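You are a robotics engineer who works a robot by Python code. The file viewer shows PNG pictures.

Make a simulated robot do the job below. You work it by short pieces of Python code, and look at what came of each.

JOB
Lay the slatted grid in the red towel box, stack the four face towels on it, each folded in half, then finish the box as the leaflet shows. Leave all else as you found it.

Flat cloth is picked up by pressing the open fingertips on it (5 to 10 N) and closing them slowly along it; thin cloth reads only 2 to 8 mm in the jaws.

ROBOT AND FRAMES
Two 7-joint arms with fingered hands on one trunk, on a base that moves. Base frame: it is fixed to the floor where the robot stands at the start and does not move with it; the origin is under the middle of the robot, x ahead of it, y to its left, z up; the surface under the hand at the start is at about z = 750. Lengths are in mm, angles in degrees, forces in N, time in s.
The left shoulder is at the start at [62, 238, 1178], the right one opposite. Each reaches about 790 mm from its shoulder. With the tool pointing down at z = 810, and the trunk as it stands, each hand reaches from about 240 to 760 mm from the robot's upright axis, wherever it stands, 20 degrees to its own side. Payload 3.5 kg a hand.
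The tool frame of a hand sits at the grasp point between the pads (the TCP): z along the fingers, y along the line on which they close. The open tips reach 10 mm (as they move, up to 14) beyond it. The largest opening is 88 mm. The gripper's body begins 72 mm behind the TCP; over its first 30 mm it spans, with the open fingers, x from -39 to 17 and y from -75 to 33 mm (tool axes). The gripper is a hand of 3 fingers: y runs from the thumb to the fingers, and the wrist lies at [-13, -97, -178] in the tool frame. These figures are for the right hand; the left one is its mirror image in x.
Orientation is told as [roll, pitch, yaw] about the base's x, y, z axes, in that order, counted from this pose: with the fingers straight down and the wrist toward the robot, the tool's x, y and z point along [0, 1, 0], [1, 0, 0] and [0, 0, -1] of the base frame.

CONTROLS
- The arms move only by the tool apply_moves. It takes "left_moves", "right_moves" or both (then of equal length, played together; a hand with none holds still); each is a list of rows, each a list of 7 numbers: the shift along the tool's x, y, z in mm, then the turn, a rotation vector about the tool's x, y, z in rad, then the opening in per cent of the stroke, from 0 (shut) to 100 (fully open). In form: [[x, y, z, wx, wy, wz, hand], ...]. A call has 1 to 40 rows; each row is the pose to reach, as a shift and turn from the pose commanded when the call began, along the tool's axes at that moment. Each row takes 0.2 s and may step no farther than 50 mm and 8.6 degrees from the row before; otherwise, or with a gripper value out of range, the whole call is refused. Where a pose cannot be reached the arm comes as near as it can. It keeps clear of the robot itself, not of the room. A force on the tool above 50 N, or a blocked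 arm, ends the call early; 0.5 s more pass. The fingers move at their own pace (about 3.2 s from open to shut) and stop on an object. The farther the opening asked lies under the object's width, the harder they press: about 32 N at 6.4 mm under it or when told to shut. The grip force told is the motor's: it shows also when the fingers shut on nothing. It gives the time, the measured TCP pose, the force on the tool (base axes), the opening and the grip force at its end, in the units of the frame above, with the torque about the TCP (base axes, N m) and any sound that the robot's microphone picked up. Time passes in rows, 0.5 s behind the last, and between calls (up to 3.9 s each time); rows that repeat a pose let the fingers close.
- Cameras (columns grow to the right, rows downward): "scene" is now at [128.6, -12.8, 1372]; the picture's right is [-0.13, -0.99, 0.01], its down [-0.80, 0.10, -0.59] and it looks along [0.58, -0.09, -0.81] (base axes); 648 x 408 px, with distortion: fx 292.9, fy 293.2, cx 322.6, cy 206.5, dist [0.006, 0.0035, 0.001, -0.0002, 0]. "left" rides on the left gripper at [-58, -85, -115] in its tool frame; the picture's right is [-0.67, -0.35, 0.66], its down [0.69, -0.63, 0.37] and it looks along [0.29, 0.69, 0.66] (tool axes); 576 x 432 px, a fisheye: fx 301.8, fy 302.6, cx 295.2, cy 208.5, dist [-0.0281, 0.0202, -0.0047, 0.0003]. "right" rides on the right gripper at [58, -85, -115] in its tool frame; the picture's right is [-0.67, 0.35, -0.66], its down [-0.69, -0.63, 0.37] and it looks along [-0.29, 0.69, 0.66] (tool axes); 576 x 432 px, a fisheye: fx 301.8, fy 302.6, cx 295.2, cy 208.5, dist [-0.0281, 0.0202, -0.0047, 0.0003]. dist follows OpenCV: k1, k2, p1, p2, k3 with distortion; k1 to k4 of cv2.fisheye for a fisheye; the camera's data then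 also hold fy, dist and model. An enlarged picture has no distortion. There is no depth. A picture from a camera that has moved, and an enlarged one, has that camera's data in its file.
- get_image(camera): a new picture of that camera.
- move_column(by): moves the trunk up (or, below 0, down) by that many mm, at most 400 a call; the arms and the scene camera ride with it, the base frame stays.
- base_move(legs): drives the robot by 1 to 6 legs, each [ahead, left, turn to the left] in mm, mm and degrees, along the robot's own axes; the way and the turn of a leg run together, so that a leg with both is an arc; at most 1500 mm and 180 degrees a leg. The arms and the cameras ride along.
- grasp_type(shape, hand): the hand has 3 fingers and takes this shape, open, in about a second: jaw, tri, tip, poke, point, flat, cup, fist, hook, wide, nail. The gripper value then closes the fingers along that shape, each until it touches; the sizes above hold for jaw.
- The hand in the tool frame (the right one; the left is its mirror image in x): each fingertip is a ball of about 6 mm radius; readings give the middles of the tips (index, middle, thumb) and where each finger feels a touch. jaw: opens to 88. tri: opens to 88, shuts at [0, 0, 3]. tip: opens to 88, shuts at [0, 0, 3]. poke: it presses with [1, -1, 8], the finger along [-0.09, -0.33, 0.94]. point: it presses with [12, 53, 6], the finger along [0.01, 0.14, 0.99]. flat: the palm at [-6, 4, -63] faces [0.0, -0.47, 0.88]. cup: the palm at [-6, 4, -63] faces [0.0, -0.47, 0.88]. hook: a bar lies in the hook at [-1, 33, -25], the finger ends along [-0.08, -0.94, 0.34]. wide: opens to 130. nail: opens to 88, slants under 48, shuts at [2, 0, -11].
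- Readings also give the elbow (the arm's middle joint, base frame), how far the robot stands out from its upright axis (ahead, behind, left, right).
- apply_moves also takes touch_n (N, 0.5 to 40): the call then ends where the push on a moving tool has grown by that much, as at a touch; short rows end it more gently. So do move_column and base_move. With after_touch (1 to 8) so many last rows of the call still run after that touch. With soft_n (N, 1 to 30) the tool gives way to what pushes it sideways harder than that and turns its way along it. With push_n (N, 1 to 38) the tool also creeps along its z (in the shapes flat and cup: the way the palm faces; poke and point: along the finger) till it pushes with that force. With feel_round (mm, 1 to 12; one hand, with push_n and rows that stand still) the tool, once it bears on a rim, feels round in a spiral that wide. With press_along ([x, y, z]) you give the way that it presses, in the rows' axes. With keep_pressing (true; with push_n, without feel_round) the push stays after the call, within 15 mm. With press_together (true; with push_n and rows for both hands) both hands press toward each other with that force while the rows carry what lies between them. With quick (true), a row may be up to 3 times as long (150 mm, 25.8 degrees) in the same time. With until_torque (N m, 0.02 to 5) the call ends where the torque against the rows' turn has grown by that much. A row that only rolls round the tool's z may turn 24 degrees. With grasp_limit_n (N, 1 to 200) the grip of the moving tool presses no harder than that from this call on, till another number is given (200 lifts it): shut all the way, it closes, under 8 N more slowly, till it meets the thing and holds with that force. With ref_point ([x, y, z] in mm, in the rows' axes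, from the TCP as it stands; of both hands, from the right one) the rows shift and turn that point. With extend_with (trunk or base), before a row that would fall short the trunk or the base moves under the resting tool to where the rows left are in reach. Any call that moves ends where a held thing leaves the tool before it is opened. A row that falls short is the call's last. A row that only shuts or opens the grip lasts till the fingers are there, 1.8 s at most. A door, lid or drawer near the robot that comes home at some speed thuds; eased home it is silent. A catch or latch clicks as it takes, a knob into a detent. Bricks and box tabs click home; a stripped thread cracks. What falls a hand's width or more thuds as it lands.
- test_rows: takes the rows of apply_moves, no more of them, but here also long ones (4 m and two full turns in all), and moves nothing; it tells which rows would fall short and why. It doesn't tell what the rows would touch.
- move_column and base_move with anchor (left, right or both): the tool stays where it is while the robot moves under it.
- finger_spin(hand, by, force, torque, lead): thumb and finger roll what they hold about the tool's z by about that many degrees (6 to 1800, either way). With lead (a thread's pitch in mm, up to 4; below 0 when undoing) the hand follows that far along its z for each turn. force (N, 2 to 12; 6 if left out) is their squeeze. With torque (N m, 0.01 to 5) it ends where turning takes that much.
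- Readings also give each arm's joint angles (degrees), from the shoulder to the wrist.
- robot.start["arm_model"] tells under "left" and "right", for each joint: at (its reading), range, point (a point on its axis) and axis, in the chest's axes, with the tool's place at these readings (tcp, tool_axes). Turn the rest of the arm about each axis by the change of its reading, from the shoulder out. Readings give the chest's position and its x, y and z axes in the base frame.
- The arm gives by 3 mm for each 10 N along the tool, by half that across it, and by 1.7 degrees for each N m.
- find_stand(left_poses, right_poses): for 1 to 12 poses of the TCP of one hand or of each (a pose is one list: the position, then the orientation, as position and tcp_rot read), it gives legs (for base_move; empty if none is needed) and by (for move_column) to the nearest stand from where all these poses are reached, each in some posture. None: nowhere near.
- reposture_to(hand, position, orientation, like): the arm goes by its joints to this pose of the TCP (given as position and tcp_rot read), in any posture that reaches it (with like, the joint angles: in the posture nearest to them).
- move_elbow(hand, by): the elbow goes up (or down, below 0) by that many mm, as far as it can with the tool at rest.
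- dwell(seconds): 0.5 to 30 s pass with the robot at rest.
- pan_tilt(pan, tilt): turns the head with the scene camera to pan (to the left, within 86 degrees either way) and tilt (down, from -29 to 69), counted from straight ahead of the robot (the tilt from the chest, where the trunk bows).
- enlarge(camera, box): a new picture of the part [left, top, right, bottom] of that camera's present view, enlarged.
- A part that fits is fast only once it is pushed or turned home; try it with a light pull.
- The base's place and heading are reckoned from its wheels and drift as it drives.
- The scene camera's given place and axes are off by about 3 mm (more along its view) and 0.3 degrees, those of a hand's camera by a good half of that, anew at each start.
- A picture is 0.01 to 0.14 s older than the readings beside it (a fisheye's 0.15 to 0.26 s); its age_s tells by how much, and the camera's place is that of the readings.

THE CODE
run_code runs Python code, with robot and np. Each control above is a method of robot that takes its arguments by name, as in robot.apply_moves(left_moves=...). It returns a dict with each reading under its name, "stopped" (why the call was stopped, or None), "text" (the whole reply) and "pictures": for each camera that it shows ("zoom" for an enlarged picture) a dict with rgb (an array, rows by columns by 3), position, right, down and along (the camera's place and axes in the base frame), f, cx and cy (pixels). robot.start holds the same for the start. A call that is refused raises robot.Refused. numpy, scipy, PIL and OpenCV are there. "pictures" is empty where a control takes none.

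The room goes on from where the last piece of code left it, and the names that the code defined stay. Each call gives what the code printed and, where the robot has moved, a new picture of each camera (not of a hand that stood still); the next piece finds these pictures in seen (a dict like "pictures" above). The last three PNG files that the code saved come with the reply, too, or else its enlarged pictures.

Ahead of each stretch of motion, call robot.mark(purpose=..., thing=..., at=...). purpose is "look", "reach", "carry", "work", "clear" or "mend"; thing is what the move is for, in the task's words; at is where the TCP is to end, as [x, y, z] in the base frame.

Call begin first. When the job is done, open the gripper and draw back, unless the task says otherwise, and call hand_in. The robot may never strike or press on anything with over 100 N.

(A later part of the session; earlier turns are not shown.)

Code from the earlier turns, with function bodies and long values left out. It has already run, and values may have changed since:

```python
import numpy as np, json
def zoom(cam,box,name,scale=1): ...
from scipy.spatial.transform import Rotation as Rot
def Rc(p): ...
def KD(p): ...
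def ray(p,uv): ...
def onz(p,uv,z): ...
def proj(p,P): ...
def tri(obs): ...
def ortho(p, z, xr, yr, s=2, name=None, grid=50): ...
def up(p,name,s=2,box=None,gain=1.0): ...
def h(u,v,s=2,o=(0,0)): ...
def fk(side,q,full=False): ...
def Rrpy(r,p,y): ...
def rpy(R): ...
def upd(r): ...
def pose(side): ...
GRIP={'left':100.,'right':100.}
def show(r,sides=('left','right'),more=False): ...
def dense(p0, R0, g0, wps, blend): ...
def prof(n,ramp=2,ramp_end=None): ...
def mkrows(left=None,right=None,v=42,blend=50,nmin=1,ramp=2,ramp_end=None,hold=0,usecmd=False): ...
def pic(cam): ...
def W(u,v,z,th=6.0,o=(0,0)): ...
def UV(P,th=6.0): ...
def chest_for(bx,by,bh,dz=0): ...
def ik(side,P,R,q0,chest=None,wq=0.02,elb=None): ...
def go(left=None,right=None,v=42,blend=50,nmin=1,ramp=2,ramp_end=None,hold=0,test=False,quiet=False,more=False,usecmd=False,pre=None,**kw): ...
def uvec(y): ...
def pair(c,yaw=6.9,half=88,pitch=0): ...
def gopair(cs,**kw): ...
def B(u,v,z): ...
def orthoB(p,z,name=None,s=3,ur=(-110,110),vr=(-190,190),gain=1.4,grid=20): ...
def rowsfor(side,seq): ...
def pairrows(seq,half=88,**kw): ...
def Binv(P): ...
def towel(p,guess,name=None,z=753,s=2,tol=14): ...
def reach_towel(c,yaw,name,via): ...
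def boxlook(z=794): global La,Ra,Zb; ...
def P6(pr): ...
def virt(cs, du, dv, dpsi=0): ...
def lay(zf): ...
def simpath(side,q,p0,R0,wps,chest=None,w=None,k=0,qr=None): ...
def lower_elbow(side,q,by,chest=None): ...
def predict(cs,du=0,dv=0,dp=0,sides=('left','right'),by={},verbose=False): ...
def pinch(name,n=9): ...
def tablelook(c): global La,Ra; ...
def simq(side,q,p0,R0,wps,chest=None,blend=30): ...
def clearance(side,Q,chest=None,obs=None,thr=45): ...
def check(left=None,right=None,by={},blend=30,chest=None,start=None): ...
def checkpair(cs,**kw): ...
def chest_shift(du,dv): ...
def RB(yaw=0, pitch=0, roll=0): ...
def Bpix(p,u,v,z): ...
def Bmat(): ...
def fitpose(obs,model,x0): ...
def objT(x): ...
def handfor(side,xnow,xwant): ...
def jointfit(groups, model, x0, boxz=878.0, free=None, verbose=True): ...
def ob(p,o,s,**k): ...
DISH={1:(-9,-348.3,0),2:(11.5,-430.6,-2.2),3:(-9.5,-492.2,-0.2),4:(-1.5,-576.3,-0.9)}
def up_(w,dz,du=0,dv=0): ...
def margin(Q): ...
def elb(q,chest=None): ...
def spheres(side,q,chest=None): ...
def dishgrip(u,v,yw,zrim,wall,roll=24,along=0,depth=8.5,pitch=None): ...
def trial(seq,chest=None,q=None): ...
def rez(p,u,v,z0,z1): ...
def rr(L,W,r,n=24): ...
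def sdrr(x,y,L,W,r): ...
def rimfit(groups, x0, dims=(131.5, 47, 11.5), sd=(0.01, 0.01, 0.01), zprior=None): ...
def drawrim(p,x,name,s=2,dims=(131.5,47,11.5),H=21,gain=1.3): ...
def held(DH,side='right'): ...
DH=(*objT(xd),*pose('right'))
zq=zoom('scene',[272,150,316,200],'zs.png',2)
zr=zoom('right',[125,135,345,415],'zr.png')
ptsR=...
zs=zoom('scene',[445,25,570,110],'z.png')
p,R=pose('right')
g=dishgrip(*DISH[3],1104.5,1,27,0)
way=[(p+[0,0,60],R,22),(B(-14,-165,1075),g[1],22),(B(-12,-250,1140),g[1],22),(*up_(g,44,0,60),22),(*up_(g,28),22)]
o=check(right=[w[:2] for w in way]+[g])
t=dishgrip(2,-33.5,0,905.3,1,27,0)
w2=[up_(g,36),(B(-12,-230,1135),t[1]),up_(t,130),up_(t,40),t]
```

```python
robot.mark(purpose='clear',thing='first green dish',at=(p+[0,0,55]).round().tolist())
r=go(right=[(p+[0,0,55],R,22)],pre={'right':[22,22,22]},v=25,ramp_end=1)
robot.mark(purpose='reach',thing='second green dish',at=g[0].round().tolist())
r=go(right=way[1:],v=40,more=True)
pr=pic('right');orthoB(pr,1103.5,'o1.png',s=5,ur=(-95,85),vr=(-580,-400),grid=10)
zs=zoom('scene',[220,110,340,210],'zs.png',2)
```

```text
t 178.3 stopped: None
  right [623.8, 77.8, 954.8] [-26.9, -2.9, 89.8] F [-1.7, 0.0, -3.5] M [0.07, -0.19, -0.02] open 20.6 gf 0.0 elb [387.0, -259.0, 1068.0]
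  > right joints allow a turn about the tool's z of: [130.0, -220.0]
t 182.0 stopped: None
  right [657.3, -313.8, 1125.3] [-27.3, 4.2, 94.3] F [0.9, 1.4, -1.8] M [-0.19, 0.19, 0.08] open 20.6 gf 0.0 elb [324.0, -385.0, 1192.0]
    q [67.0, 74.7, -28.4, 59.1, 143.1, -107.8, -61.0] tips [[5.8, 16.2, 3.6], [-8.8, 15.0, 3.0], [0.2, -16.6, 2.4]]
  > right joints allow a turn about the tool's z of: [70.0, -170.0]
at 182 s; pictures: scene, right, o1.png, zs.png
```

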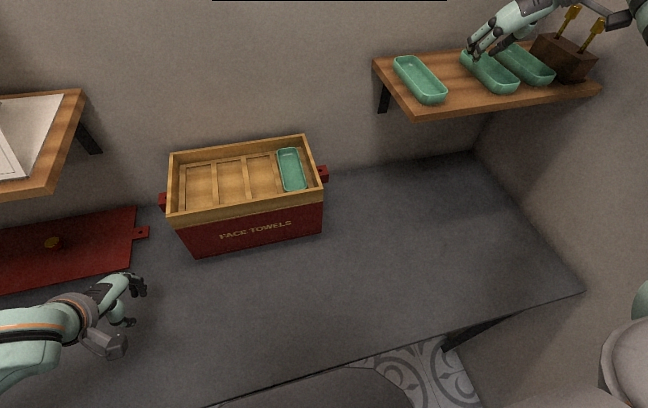

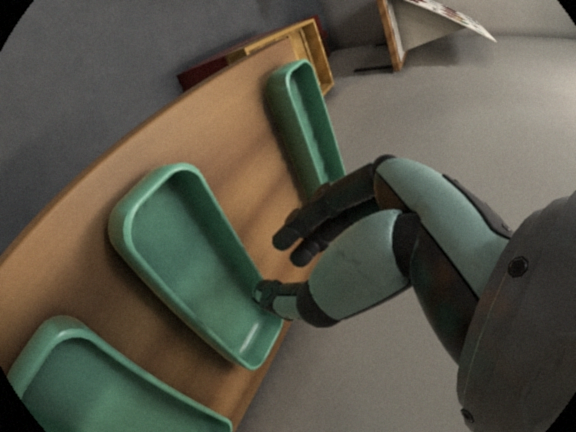

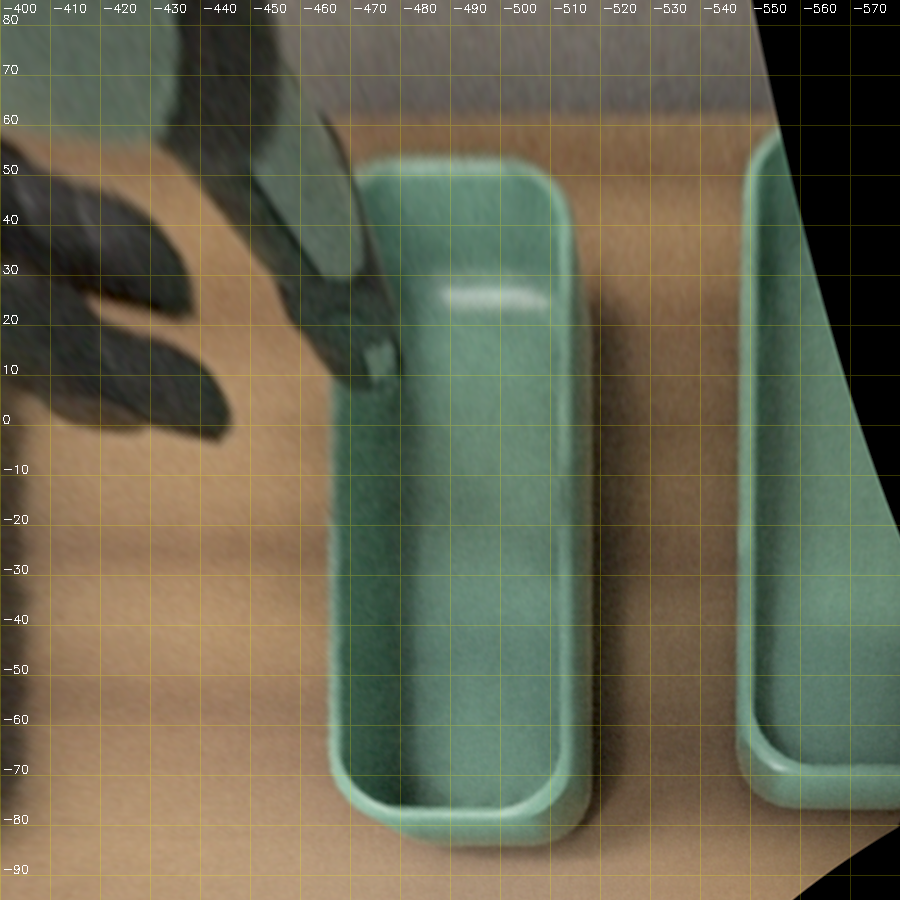

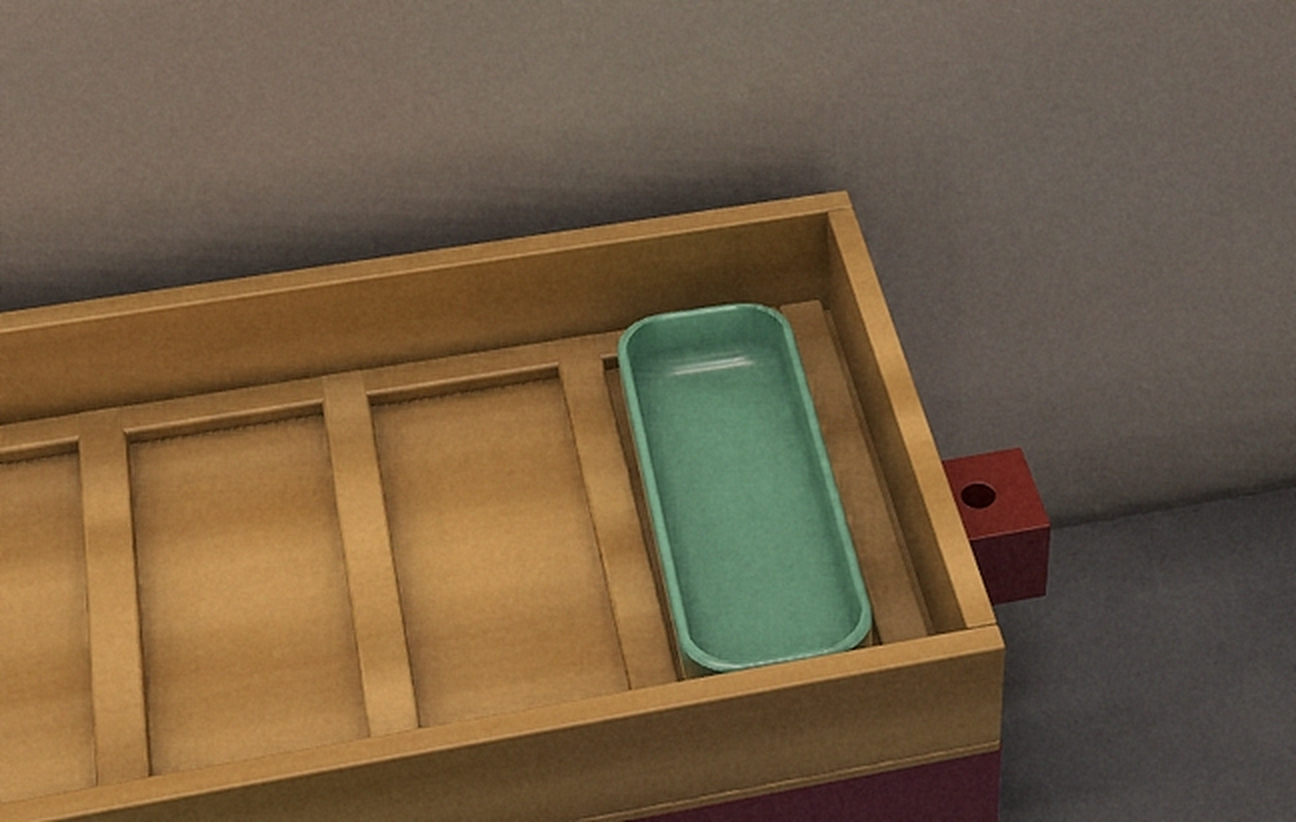

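```python
DISH[3]=(-12,-490,-0.3)
g=dishgrip(*DISH[3],1103.3,1,27,0);print(Binv(g[0]))
robot.mark(purpose='reach',thing='second green dish',at=g[0].round().tolist())
p,R=pose('right')
rows=rowsfor('right',[(g[0]+[0,0,dz],g[1],gr) for dz,gr in((24,22),(15,20),(7,16),(2,12),(0,8),(0,0),(0,0),(0,0))])
r=upd(robot.apply_moves(right_moves=rows,grasp_limit_n=20));GRIP['right']=0;show(r,['right'],True)
zr=zoom('right',[125,135,345,415],'zr.png');drawrim(zr,[*DISH[3][:2],1103.3,0,0,DISH[3][2]],'zr.png',2,(132,46,11.5))
```

```text
[ -12.6 -468.  1096.2]
t 184.1 stopped: None
  right [655.5, -315.7, 1095.7] [-27.1, 4.7, 94.3] F [1.6, 0.2, -3.3] M [0.05, 0.15, 0.26] open 5.6 gf 19.9 elb [317.0, -391.0, 1177.0]
    q [61.8, 74.7, -27.0, 61.8, 141.2, -103.9, -63.8] tips [[1.1, 6.0, 2.2], [-9.0, 5.6, 2.9], [0.1, -3.4, 0.2]]
  > right_touch: [[1.3, 3.0, 1.9], [-8.0, 2.2, 1.6], [-1.5, 0.1, 1.1]]
  > right joints allow a turn about the tool's z of: [70.0, -170.0]
at 184 s; pictures: scene, right, zr.png
```

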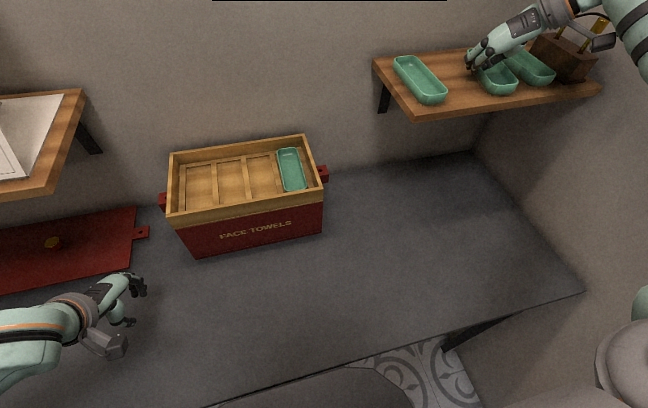

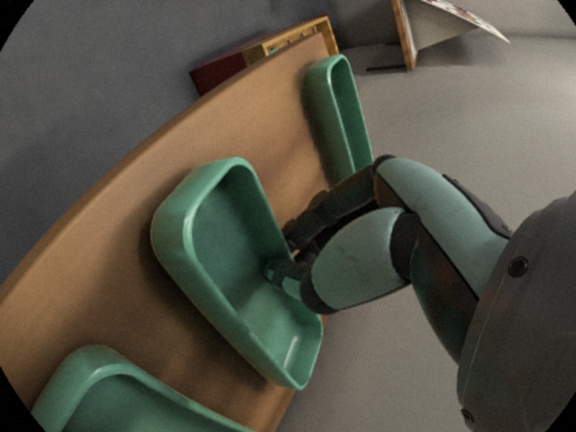

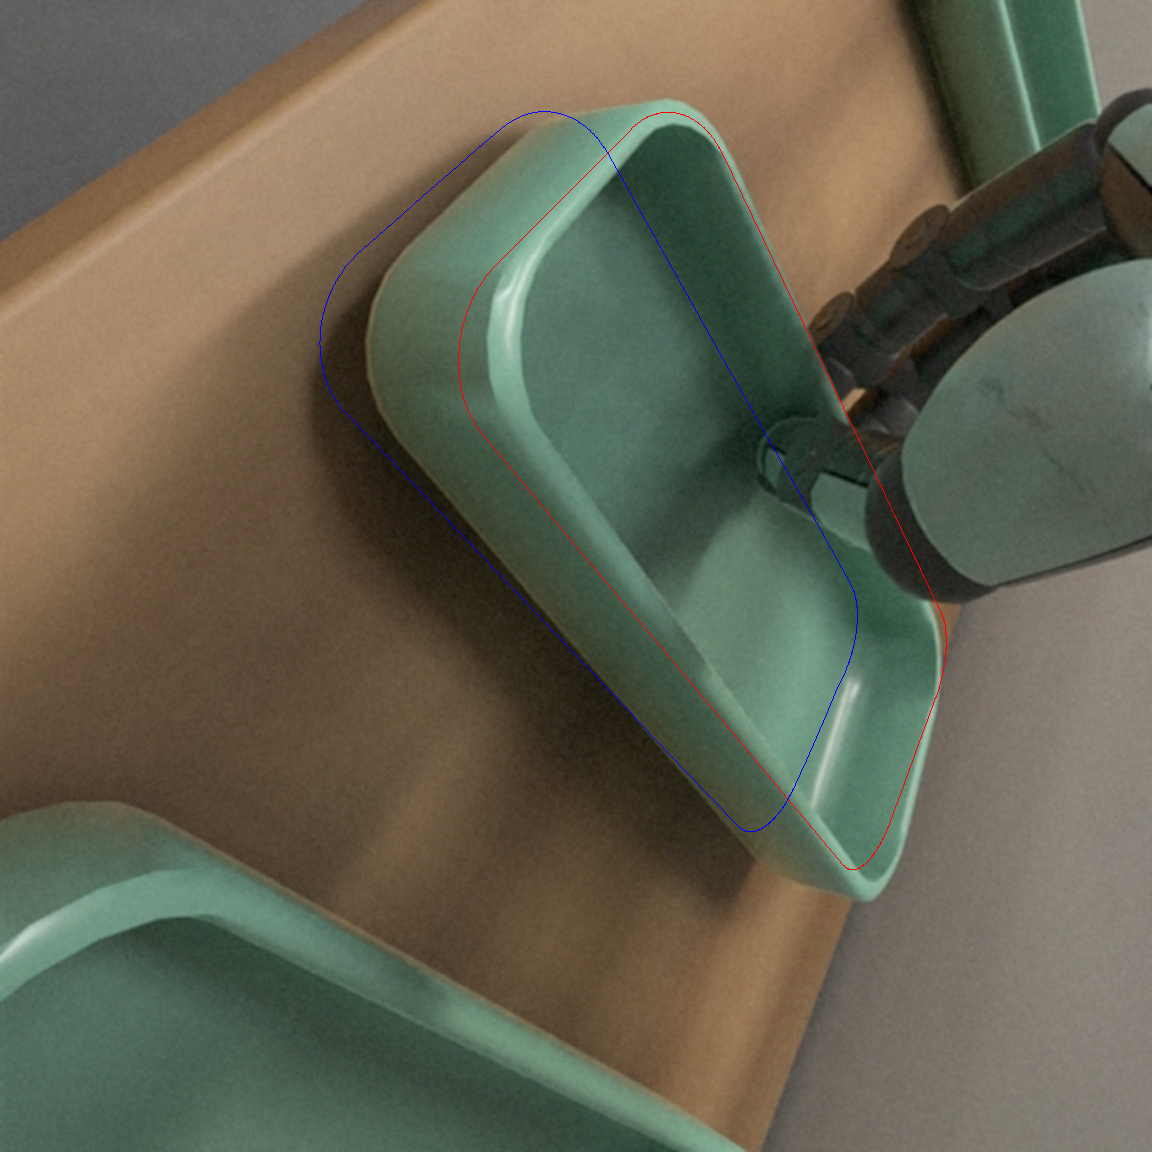

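```python
ptsR=[h(*v,2) for v in [(668,112),(705,125),(735,180),(785,290),(830,390),(934,620),(940,680),(922,760),(903,845),(866,890),(820,840),(740,722),(660,615),(580,505),(522,420),(505,350),(520,275),(545,232),(600,172),(635,132)]]
xd=rimfit([(zr,ptsR,(0,0,0),0.01)],[-12,-490,1103.3,0,0,-3],dims=(132,46,11.5))[:6]
DH=(*objT(xd),*pose('right'))
t=handfor('right',xd,[2,-33.5,905.3,0,0,0]);print(Binv(t[0]),rpy(t[1]))
p,R=pose('right')
way=[(p+[0,0,34],R,0),(B(-12,-250,1136),t[1],0),(B(-8,-120,1090),t[1],0),(*up_(t,100),0),(*up_(t,40),0)]
check(right=[w[:2] for w in way]+[t]);go(right=way,test=True)
```

```text
pose [-12.29, -490.85, 1105.93, -7.35, 0.2, -1.92] sd [0.4, 0.31, 0.42, 0.32, 0.24, 0.27] dims [132.0, 46.0, 11.5] offs [0.0, 0.0, 0.0] rms 0.32
[  0.9 -10.  898. ] [-27.3  -2.7  96.2]
right n 63 q end [ 62.1  29.4 -50.9  79.7  82.3 -57.2 -32.7] limit margin 21.0 j 5 {'Rshelf': (40, 'fore', 54)}
16 rows: every row is in reach
right fingertips at the last pose, as now bent (base frame): [[618.0, 148.0, 936.0], [627.0, 149.0, 941.0], [619.0, 138.0, 938.0]]
at 184 s; pictures: scene
```

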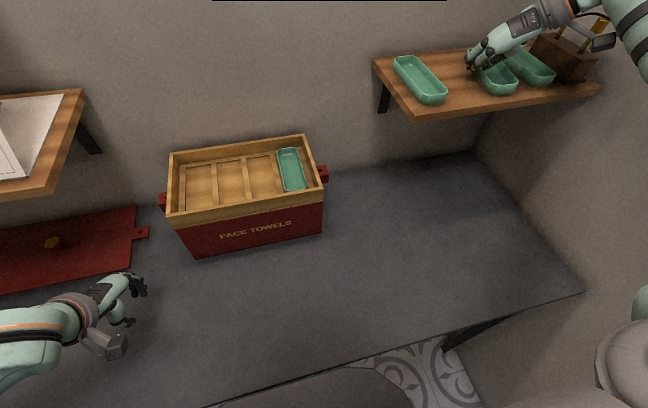

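```python
way=[(p+[0,0,46],R,0),(B(-12,-250,1146),t[1],0),(B(-8,-110,1095),t[1],0),(*up_(t,100),0),(*up_(t,40),0)]
check(right=[w[:2] for w in way]+[t])
robot.mark(purpose='carry',thing='second green dish',at=t[0].round().tolist())
r=go(right=way,v=36,ramp=3,more=True)
print(held(DH))
zr=zoom('right',[125,135,345,415],'zr.png');drawrim(zr,held(DH),'zr.png',2,(132,46,11.5))
zs=zoom('scene',[200,110,320,210],'zs.png',2)
```

```text
right n 65 q end [ 62.1  29.4 -50.9  79.7  82.3 -57.1 -32.7] limit margin 21.0 j 5 {'Rshelf': (40, 'fore', 56)}
t 189.2 stopped: None
  right [618.2, 141.4, 938.5] [-27.2, -2.7, 96.0] F [0.2, 0.6, -3.3] M [0.08, 0.03, 0.15] open 4.2 gf 20.0 elb [401.0, -210.0, 1067.0]
    q [66.3, 32.1, -50.8, 83.5, 85.1, -60.9, -27.0] tips [[3.7, 5.8, 2.7], [-9.0, 5.6, 2.9], [-0.1, -4.1, 1.5]]
  > right_touch: [[3.3, 3.0, 2.0], [-9.0, 1.7, 1.9], [-0.8, 0.4, 1.9]]
  > right joints allow a turn about the tool's z of: [110.0, -210.0]
[  3.4 -33.6 945.8   0.    0.1  -0.2]
at 189 s; pictures: scene, right, zr.png, zs.png
```

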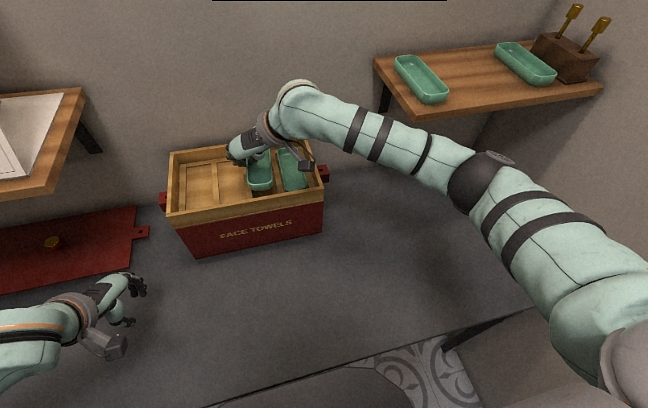

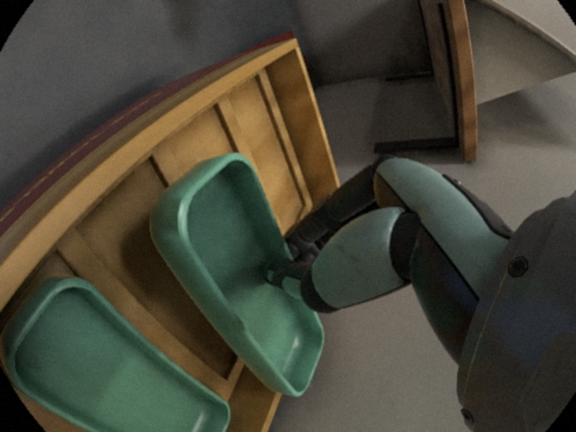

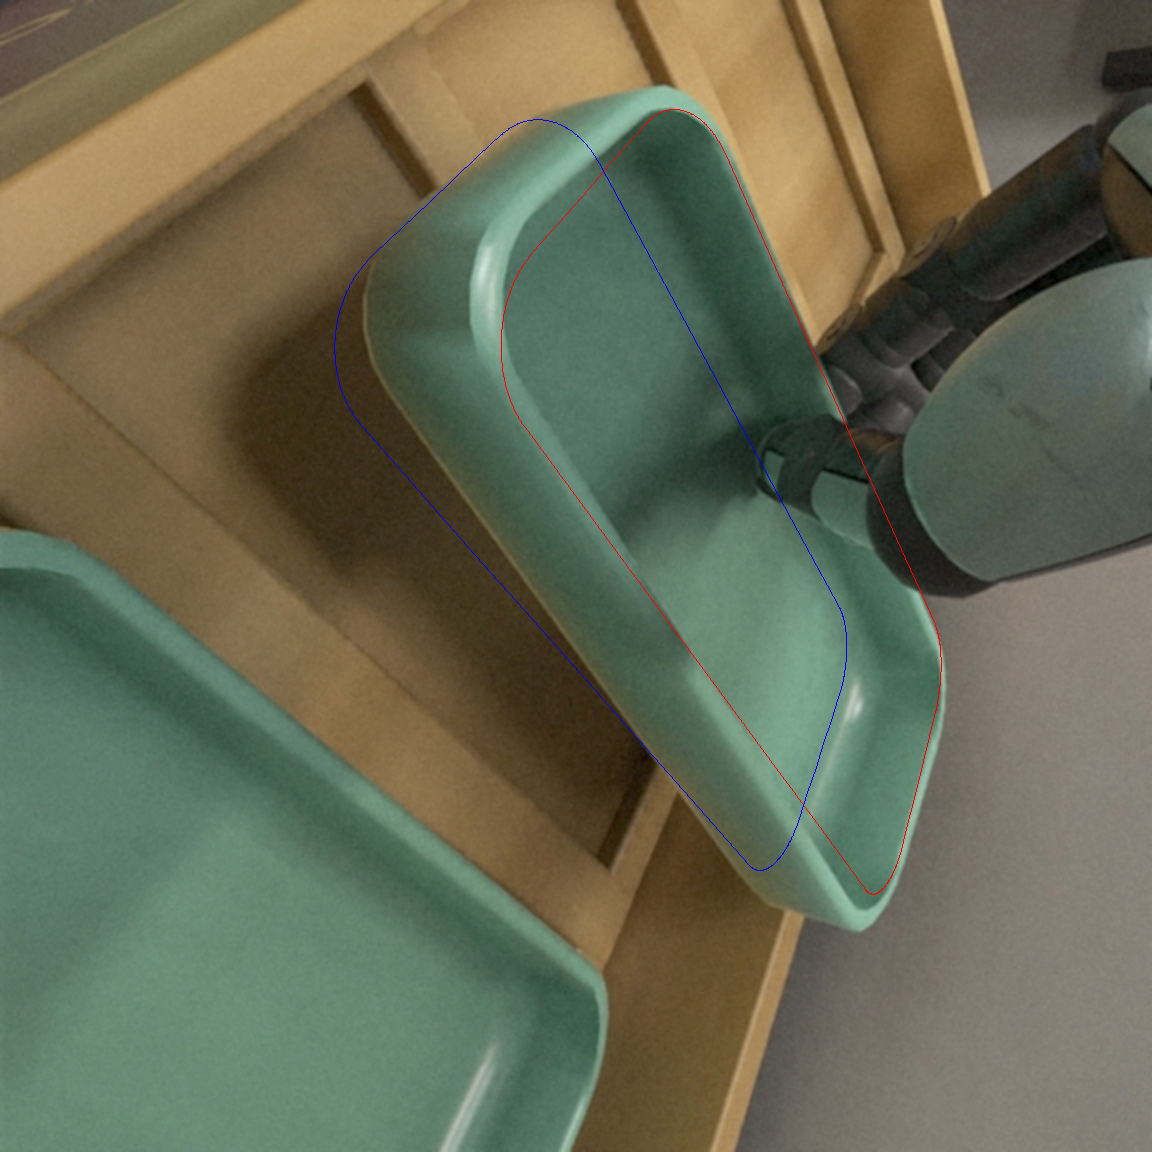

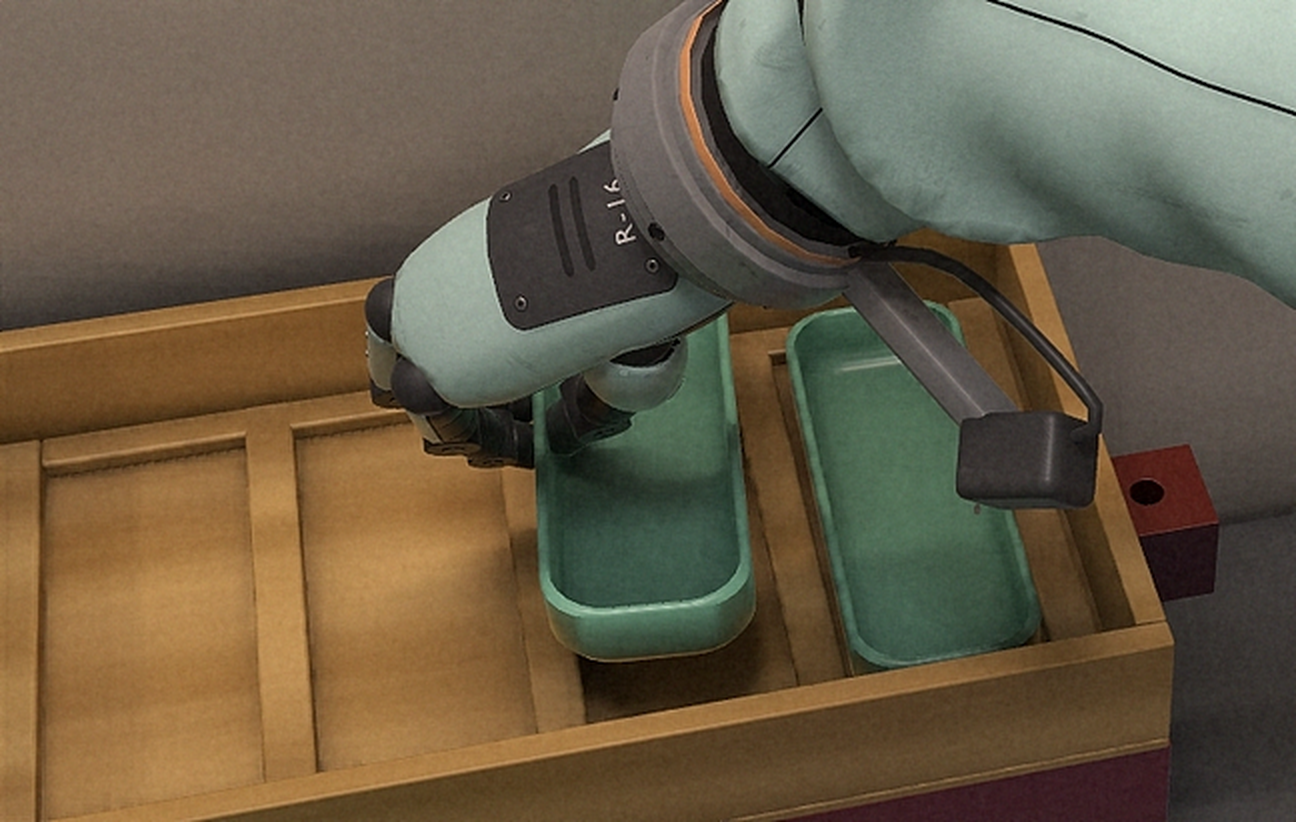

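```python
ptsR=[h(*v,2) for v in [(665,98),(700,115),(733,175),(780,285),(830,395),(938,630),(944,690),(925,780),(895,880),(860,920),(815,865),(740,745),(650,605),(570,475),(505,370),(486,305),(500,230),(535,192),(590,148),(635,110)]]
ptsS=[h(*v,2) for v in [(537,420),(541,500),(545,575),(558,602),(595,614),(650,610),(705,605),(735,592),(746,560),(738,460),(724,340)]]
xd=rimfit([(zr,ptsR,(0,0,0),0.01),(zs,ptsS,(6,-2,0),2)],held(DH),dims=(132,46,11.5))[:6]
orthoB(seen['right'],887,'o1.png',s=4,ur=(-100,100),vr=(-150,80),grid=10)
```

```text
pose [2.87, -33.21, 943.98, 2.47, -2.69, -4.98] sd [0.32, 0.32, 0.32, 0.33, 0.2, 0.25] dims [132.0, 46.0, 11.5] offs [-0.0, -0.0, 0.0, 8.0, -0.2, -3.1] rms 0.48
at 189 s; pictures: o1.png
```

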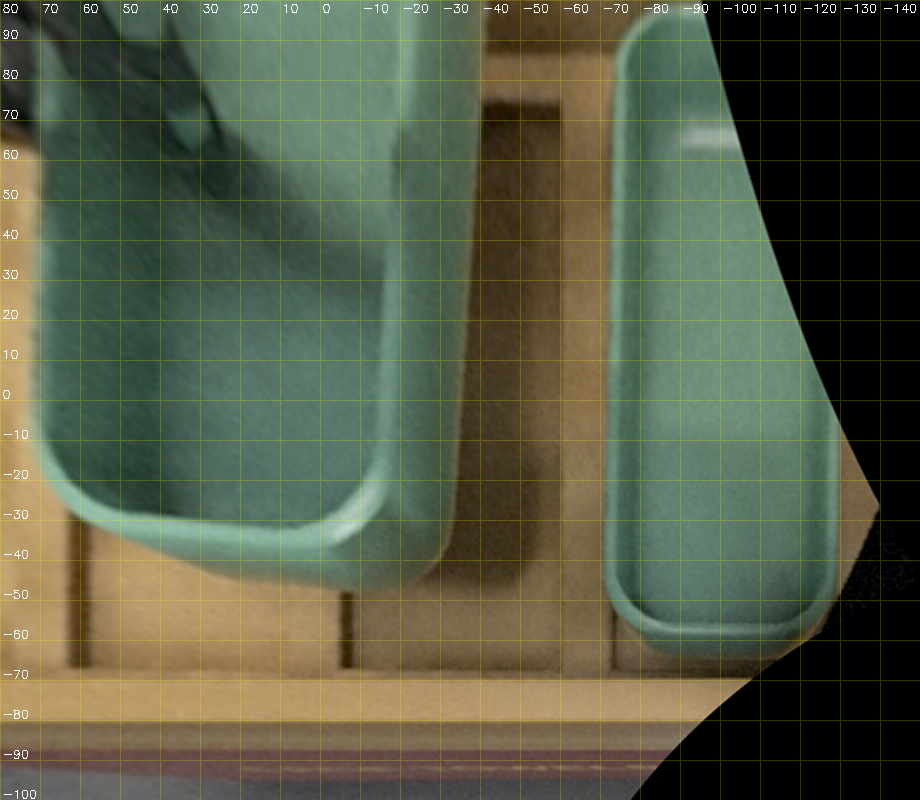

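```python
DH=(*objT(xd),*pose('right'))
t=handfor('right',xd,[2.5,-33.2,905.6,0,0,0]);print(Binv(t[0]),rpy(t[1]))
way=[(*up_(t,26),0),(*up_(t,9),0)]
check(right=[w[:2] for w in way]+[t])
r=go(right=way,v=10,blend=8,more=True)
print(held(DH))
zr=zoom('right',[125,135,345,415],'zr.png');drawrim(zr,held(DH),'zr.png',2,(132,46,11.5))
zs=zoom('scene',[200,110,320,210],'zs.png',2)
```

```text
[ -0.3 -10.5 899.3] [-24.3  -0.4 100.8]
right n 7 q end [ 65.   29.1 -51.7  75.8  91.7 -61.7 -38.8] limit margin 52.0 j 2 {'Rshelf': (40, 'fore', 4)}
t 191.0 stopped: None
  right [616.2, 141.5, 907.7] [-24.5, -0.3, 100.9] F [-0.2, 1.6, -2.5] M [-0.03, 0.12, 0.29] open 4.0 gf 20.6 elb [400.0, -198.0, 1060.0]
    q [65.9, 29.5, -51.7, 77.1, 91.6, -62.7, -36.8] tips [[5.5, 5.2, 3.1], [-9.0, 5.6, 2.9], [-0.1, -4.1, 1.5]]
  > right_touch: [[4.6, 2.2, 2.1], [-8.6, 2.0, 2.0], [1.5, -1.4, 0.9]]
  > right joints allow a turn about the tool's z of: [120.0, -80.0]
[  3.2 -32.5 914.1  -0.1  -0.2   0.1]
at 191 s; pictures: scene, right, zr.png, zs.png
```

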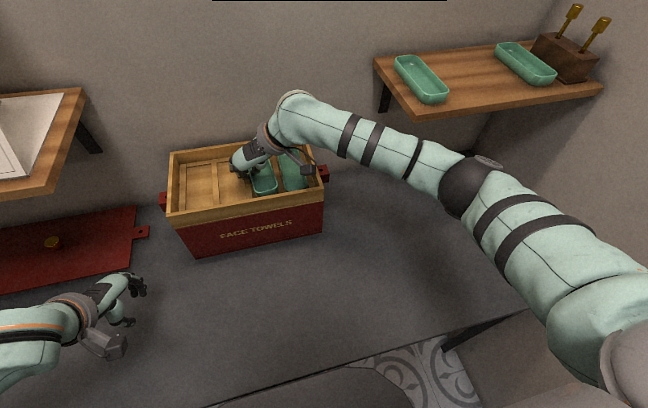

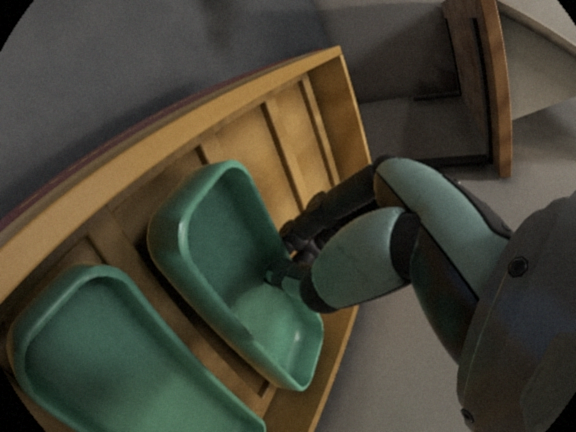

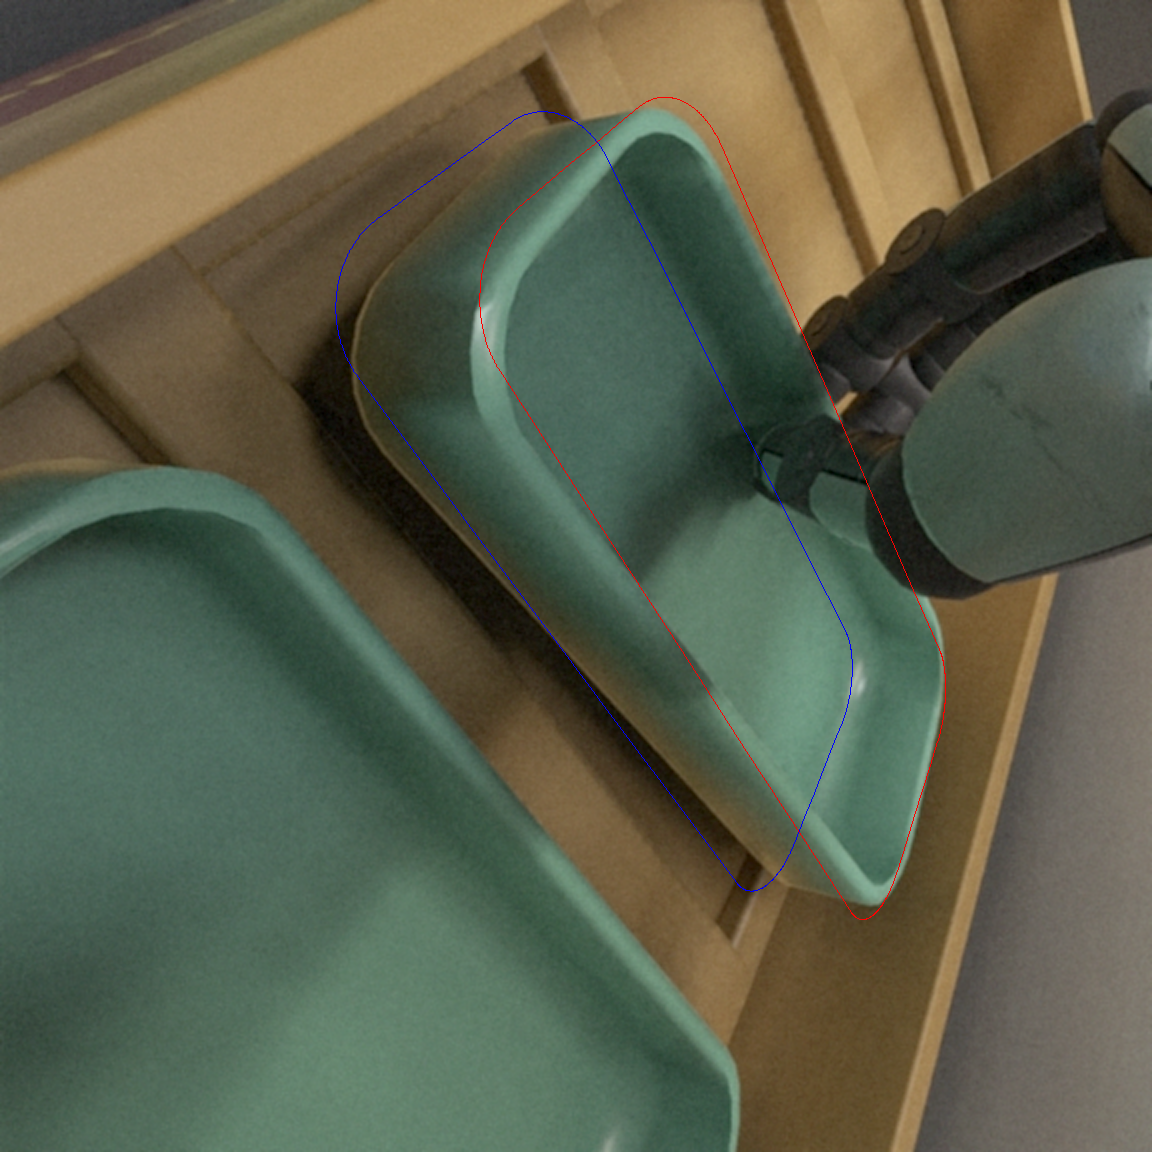

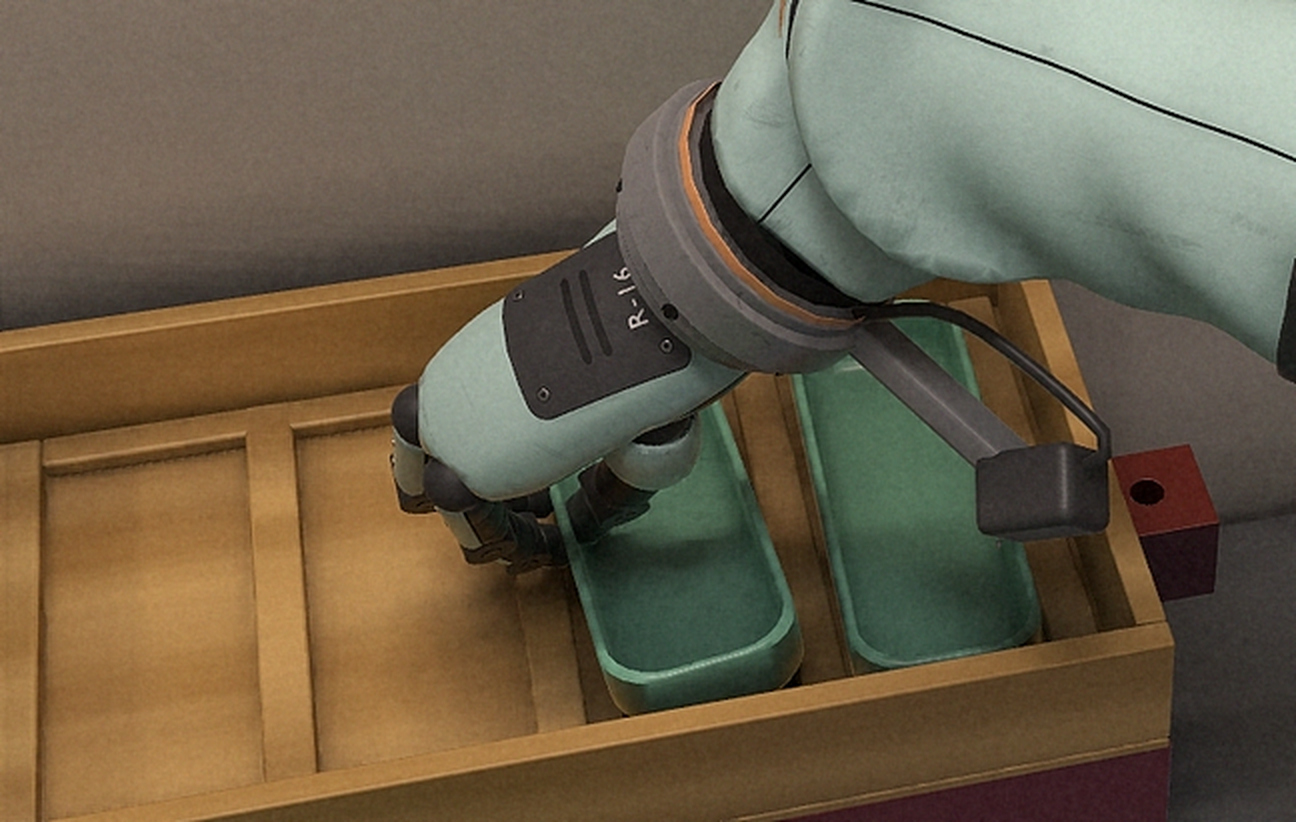

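```python
ptsR=[h(*v,2) for v in [(657,120),(695,136),(725,185),(775,290),(828,400),(935,620),(942,680),(925,760),(903,855),(874,897),(825,845),(745,738),(655,622),(570,505),(508,425),(488,355),(502,285),(530,245),(580,185),(625,138)]]
ptsS=[h(*v,2) for v in [(557,495),(580,575),(600,645),(617,671),(650,677),(700,664),(750,650),(780,630),(788,600),(760,520),(717,410)]]
xd=rimfit([(zr,ptsR,(0,0,0),0.01),(zs,ptsS,(7,-1,-2),2)],held(DH),dims=(132,46,11.5))[:6]
```

```text
pose [4.48, -32.91, 915.03, -2.31, 1.76, 4.87] sd [0.3, 0.31, 0.34, 0.3, 0.18, 0.22] dims [132.0, 46.0, 11.5] offs [-0.0, -0.0, 0.0, 8.1, -0.4, -3.3] rms 0.29
at 191 s; pictures: none, as the robot has not moved
```

```python
DH=(*objT(xd),*pose('right'))
xw=np.array([2.5,-33.2,906.3,0,0,0])
W_=[]
for f,z in((0.35,914.8),(0.75,914),(1,912.5),(1,910),(1,907.7),(1,906.2)):
    x=xd+(xw-xd)*f;x[2]=z;W_.append((*handfor('right',xd,x),0))
r=upd(robot.apply_moves(right_moves=rowsfor('right',W_)));show(r,['right'],True)
print(held(DH))
zr=zoom('right',[125,135,345,415],'zr.png');drawrim(zr,held(DH),'zr.png',2,(132,46,11.5))
zs=zoom('scene',[236,145,292,205],'zs.png',2)
```

```text
t 192.7 stopped: None
  right [616.4, 141.8, 901.9] [-26.4, -2.8, 96.0] F [0.7, 1.2, 2.2] M [0.13, 0.13, 0.1] open 4.0 gf 19.7 elb [394.0, -206.0, 1049.0]
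    q [63.2, 30.2, -51.6, 80.6, 83.3, -57.6, -30.9] tips [[4.9, 4.6, 2.2], [-9.0, 5.6, 2.9], [-1.0, -5.2, 1.1]]
  > right_touch: [[6.1, 2.5, 4.2], [-8.3, 2.6, 2.0], [0.1, -0.7, 1.6]]
  > right joints allow a turn about the tool's z of: [100.0, -100.0]
[  2.5 -33.2 908.3   0.2  -0.2  -0. ]
at 193 s; pictures: scene, right, zr.png, zs.png
```

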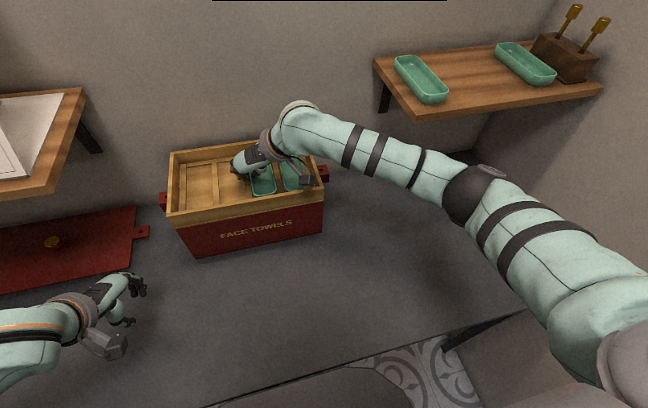

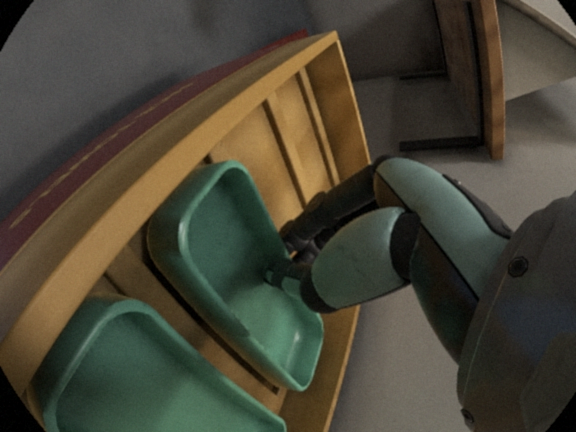

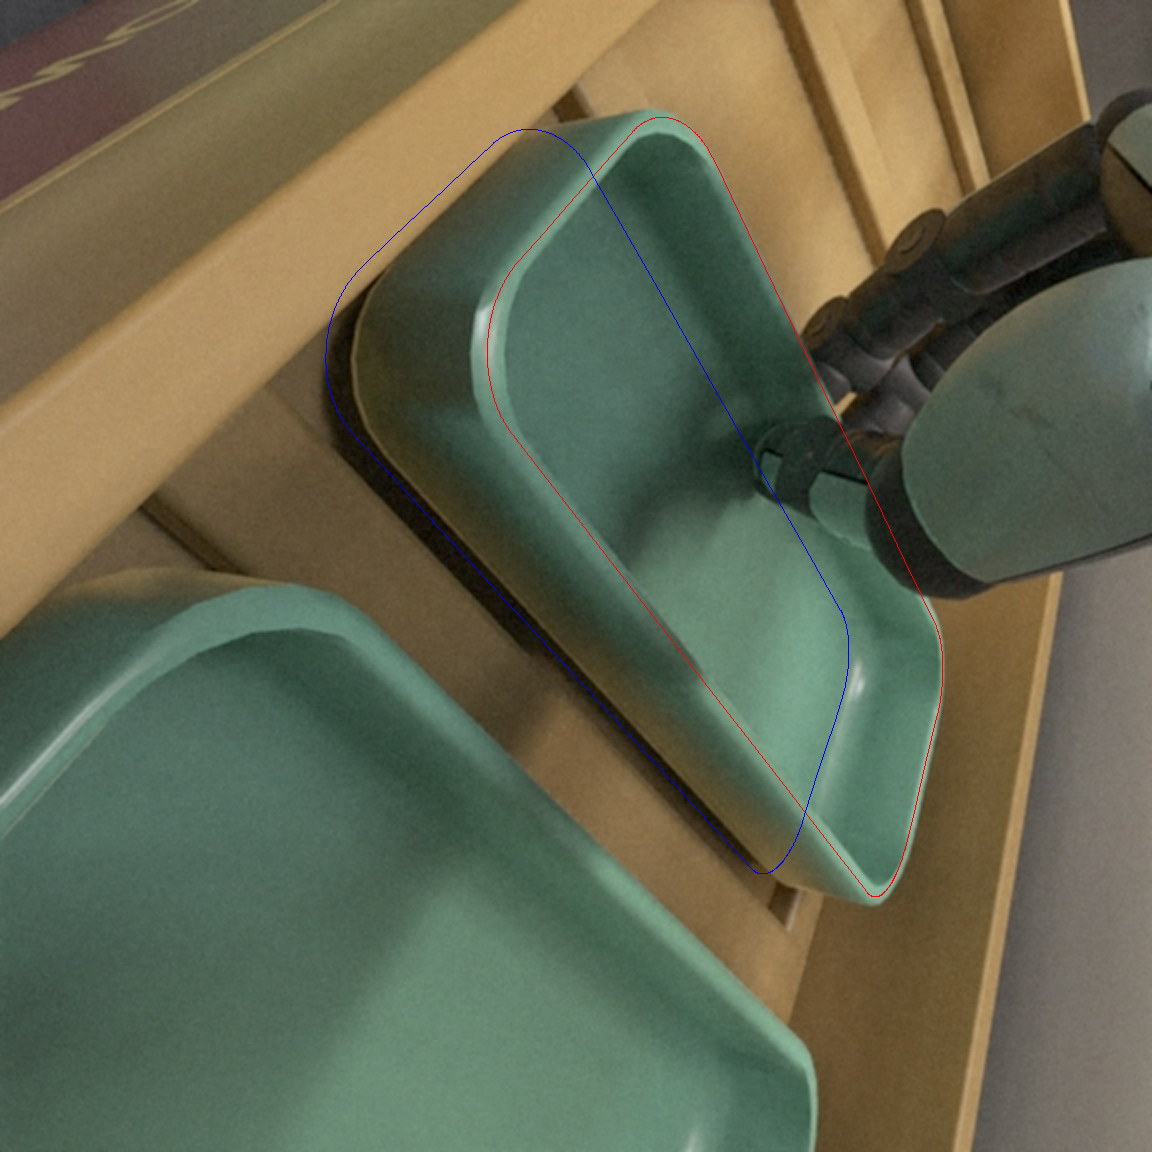

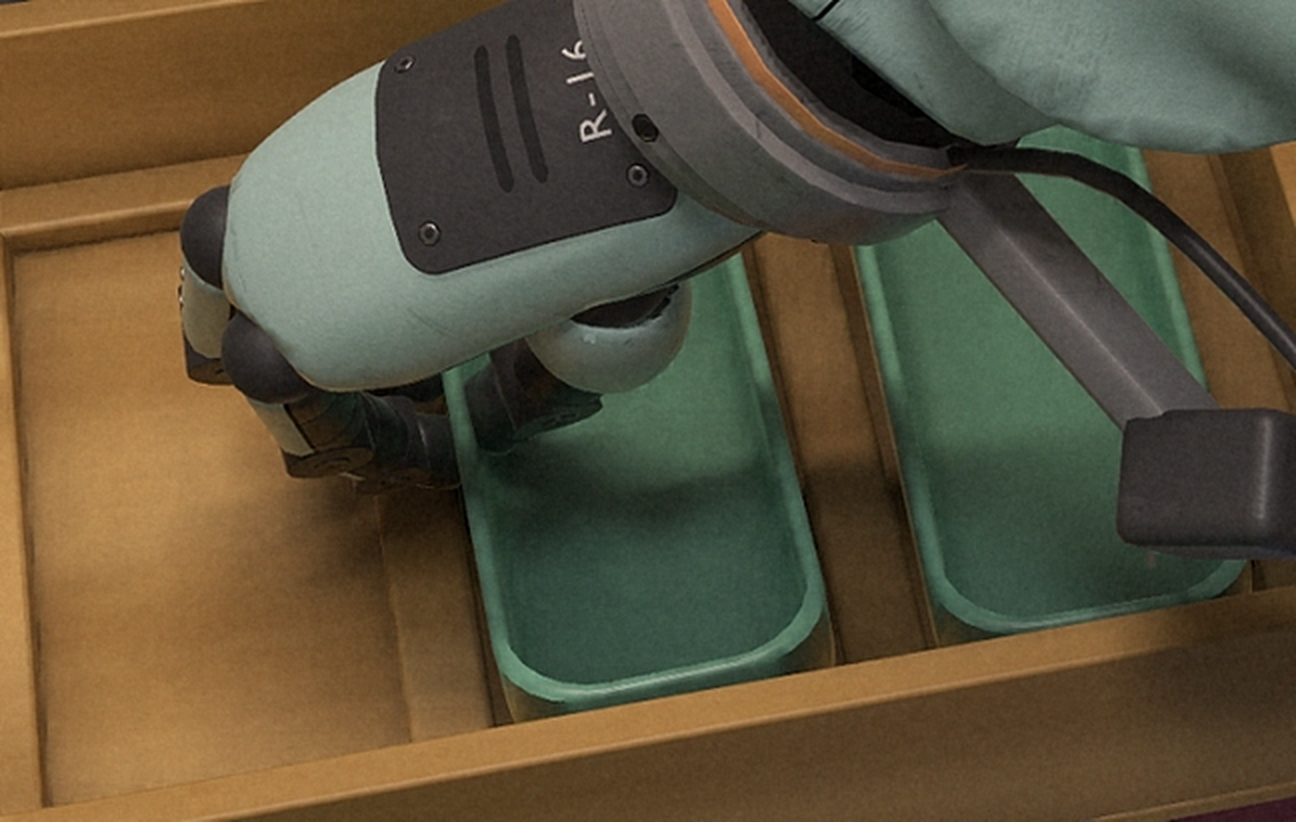

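```python
DISH[4]=(-3,-572.3,-0.7)
p,R=pose('right')
for roll,along,pitch,dyaw in[(27,0,5,0),(27,0,10,0),(30,0,8,-2),(33,0,8,-2),(36,0,8,-2),(36,-10,7,-2),(36,-20,7,-2),(30,0,12,0),(24,0,14,0),(24,0,10,-6)]:
    g=dishgrip(DISH[4][0],DISH[4][1],DISH[4][2],1103.3,1,roll,along,pitch=pitch);g=(g[0],Rot.from_euler('z',dyaw,degrees=True).as_matrix()@g[1])
    way=[(p+[0,0,60],R),(B(-14,-140,1075),g[1]),(B(-12,-250,1142),g[1]),up_(g,44,0,60),up_(g,28),g]
    print(roll,along,pitch,dyaw,end=' ');o=check(right=way)
```

```text
27 0 5 0 right n 69 q end [  78.8   67.2  -32.7   23.1  142.1 -120.2  -78.9] limit margin -1.0 j 4 {'Rshelf': (38, 'fore', 7), 'Rwall': (10, 'wrist', 68), 'pins': (25, 'flange', 68), 'block': (44, 'thumb', 68)}
27 0 10 0 right n 69 q end [  75.5   69.9  -34.    32.1  138.3 -113.1  -77.5] limit margin 24.0 j 5 {'Rshelf': (39, 'fore', 7), 'Rwall': (22, 'wrist', 68), 'pins': (32, 'flange', 68), 'block': (44, 'thumb', 68)}
30 0 8 -2 right n 69 q end [  70.3   72.1  -30.5   37.9  138.9 -108.3  -77.8] limit margin 24.0 j 5 {'Rshelf': (39, 'fore', 6), 'Rwall': (19, 'wrist', 68), 'pins': (28, 'flange', 68), 'block': (42, 'thumb', 68)}
33 0 8 -2 right n 69 q end [  65.8   74.1  -28.    43.3  138.7 -103.5  -79.6] limit margin 25.0 j 5 {'Rshelf': (39, 'fore', 6), 'Rwall': (19, 'wrist', 68), 'pins': (28, 'flange', 68), 'block': (42, 'thumb', 68)}
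36 0 8 -2 right n 69 q end [ 61.5  75.7 -25.5  47.9 138.5 -98.8 -81.7] limit margin 25.0 j 5 {'Rshelf': (39, 'fore', 6), 'Rwall': (19, 'wrist', 68), 'pins': (28, 'flange', 68), 'block': (42, 'thumb', 68)}
36 -10 7 -2 right n 69 q end [ 58.6  77.4 -24.2  50.6 140.8 -98.6 -81.4] limit margin 23.0 j 5 {'Rshelf': (39, 'fore', 6), 'Rwall': (16, 'wrist', 68), 'pins': (28, 'flange', 68), 'block': (41, 'thumb', 68)}
36 -20 7 -2 right n 69 q end [ 55.3  79.6 -23.2  54.4 142.2 -97.1 -80.9] limit margin 21.0 j 5 {'Rshelf': (39, 'fore', 6), 'Rwall': (16, 'wrist', 68), 'pins': (33, 'flange', 68), 'block': (41, 'thumb', 68)}
30 0 12 0 right n 69 q end [  69.3   73.5  -31.7   42.4  136.6 -105.8  -77.4] limit margin 26.0 j 5 {'Rshelf': (39, 'fore', 6), 'Rwall': (29, 'wrist', 68), 'pins': (35, 'flange', 68)}
24 0 14 0 right n 69 q end [  77.3   69.7  -37.2   33.5  135.3 -113.1  -74.2] limit margin 26.0 j 5 {'Rshelf': (39, 'fore', 6), 'Rwall': (36, 'wrist', 68), 'pins': (41, 'flange', 68)}
24 0 10 -6 right n 69 q end [  75.8   70.1  -35.2   33.8  135.8 -111.2  -70.7] limit margin 26.0 j 5 {'Rshelf': (39, 'fore', 6), 'Rwall': (29, 'wrist', 68), 'pins': (37, 'flange', 68)}
at 193 s; pictures: none, as the robot has not moved
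```

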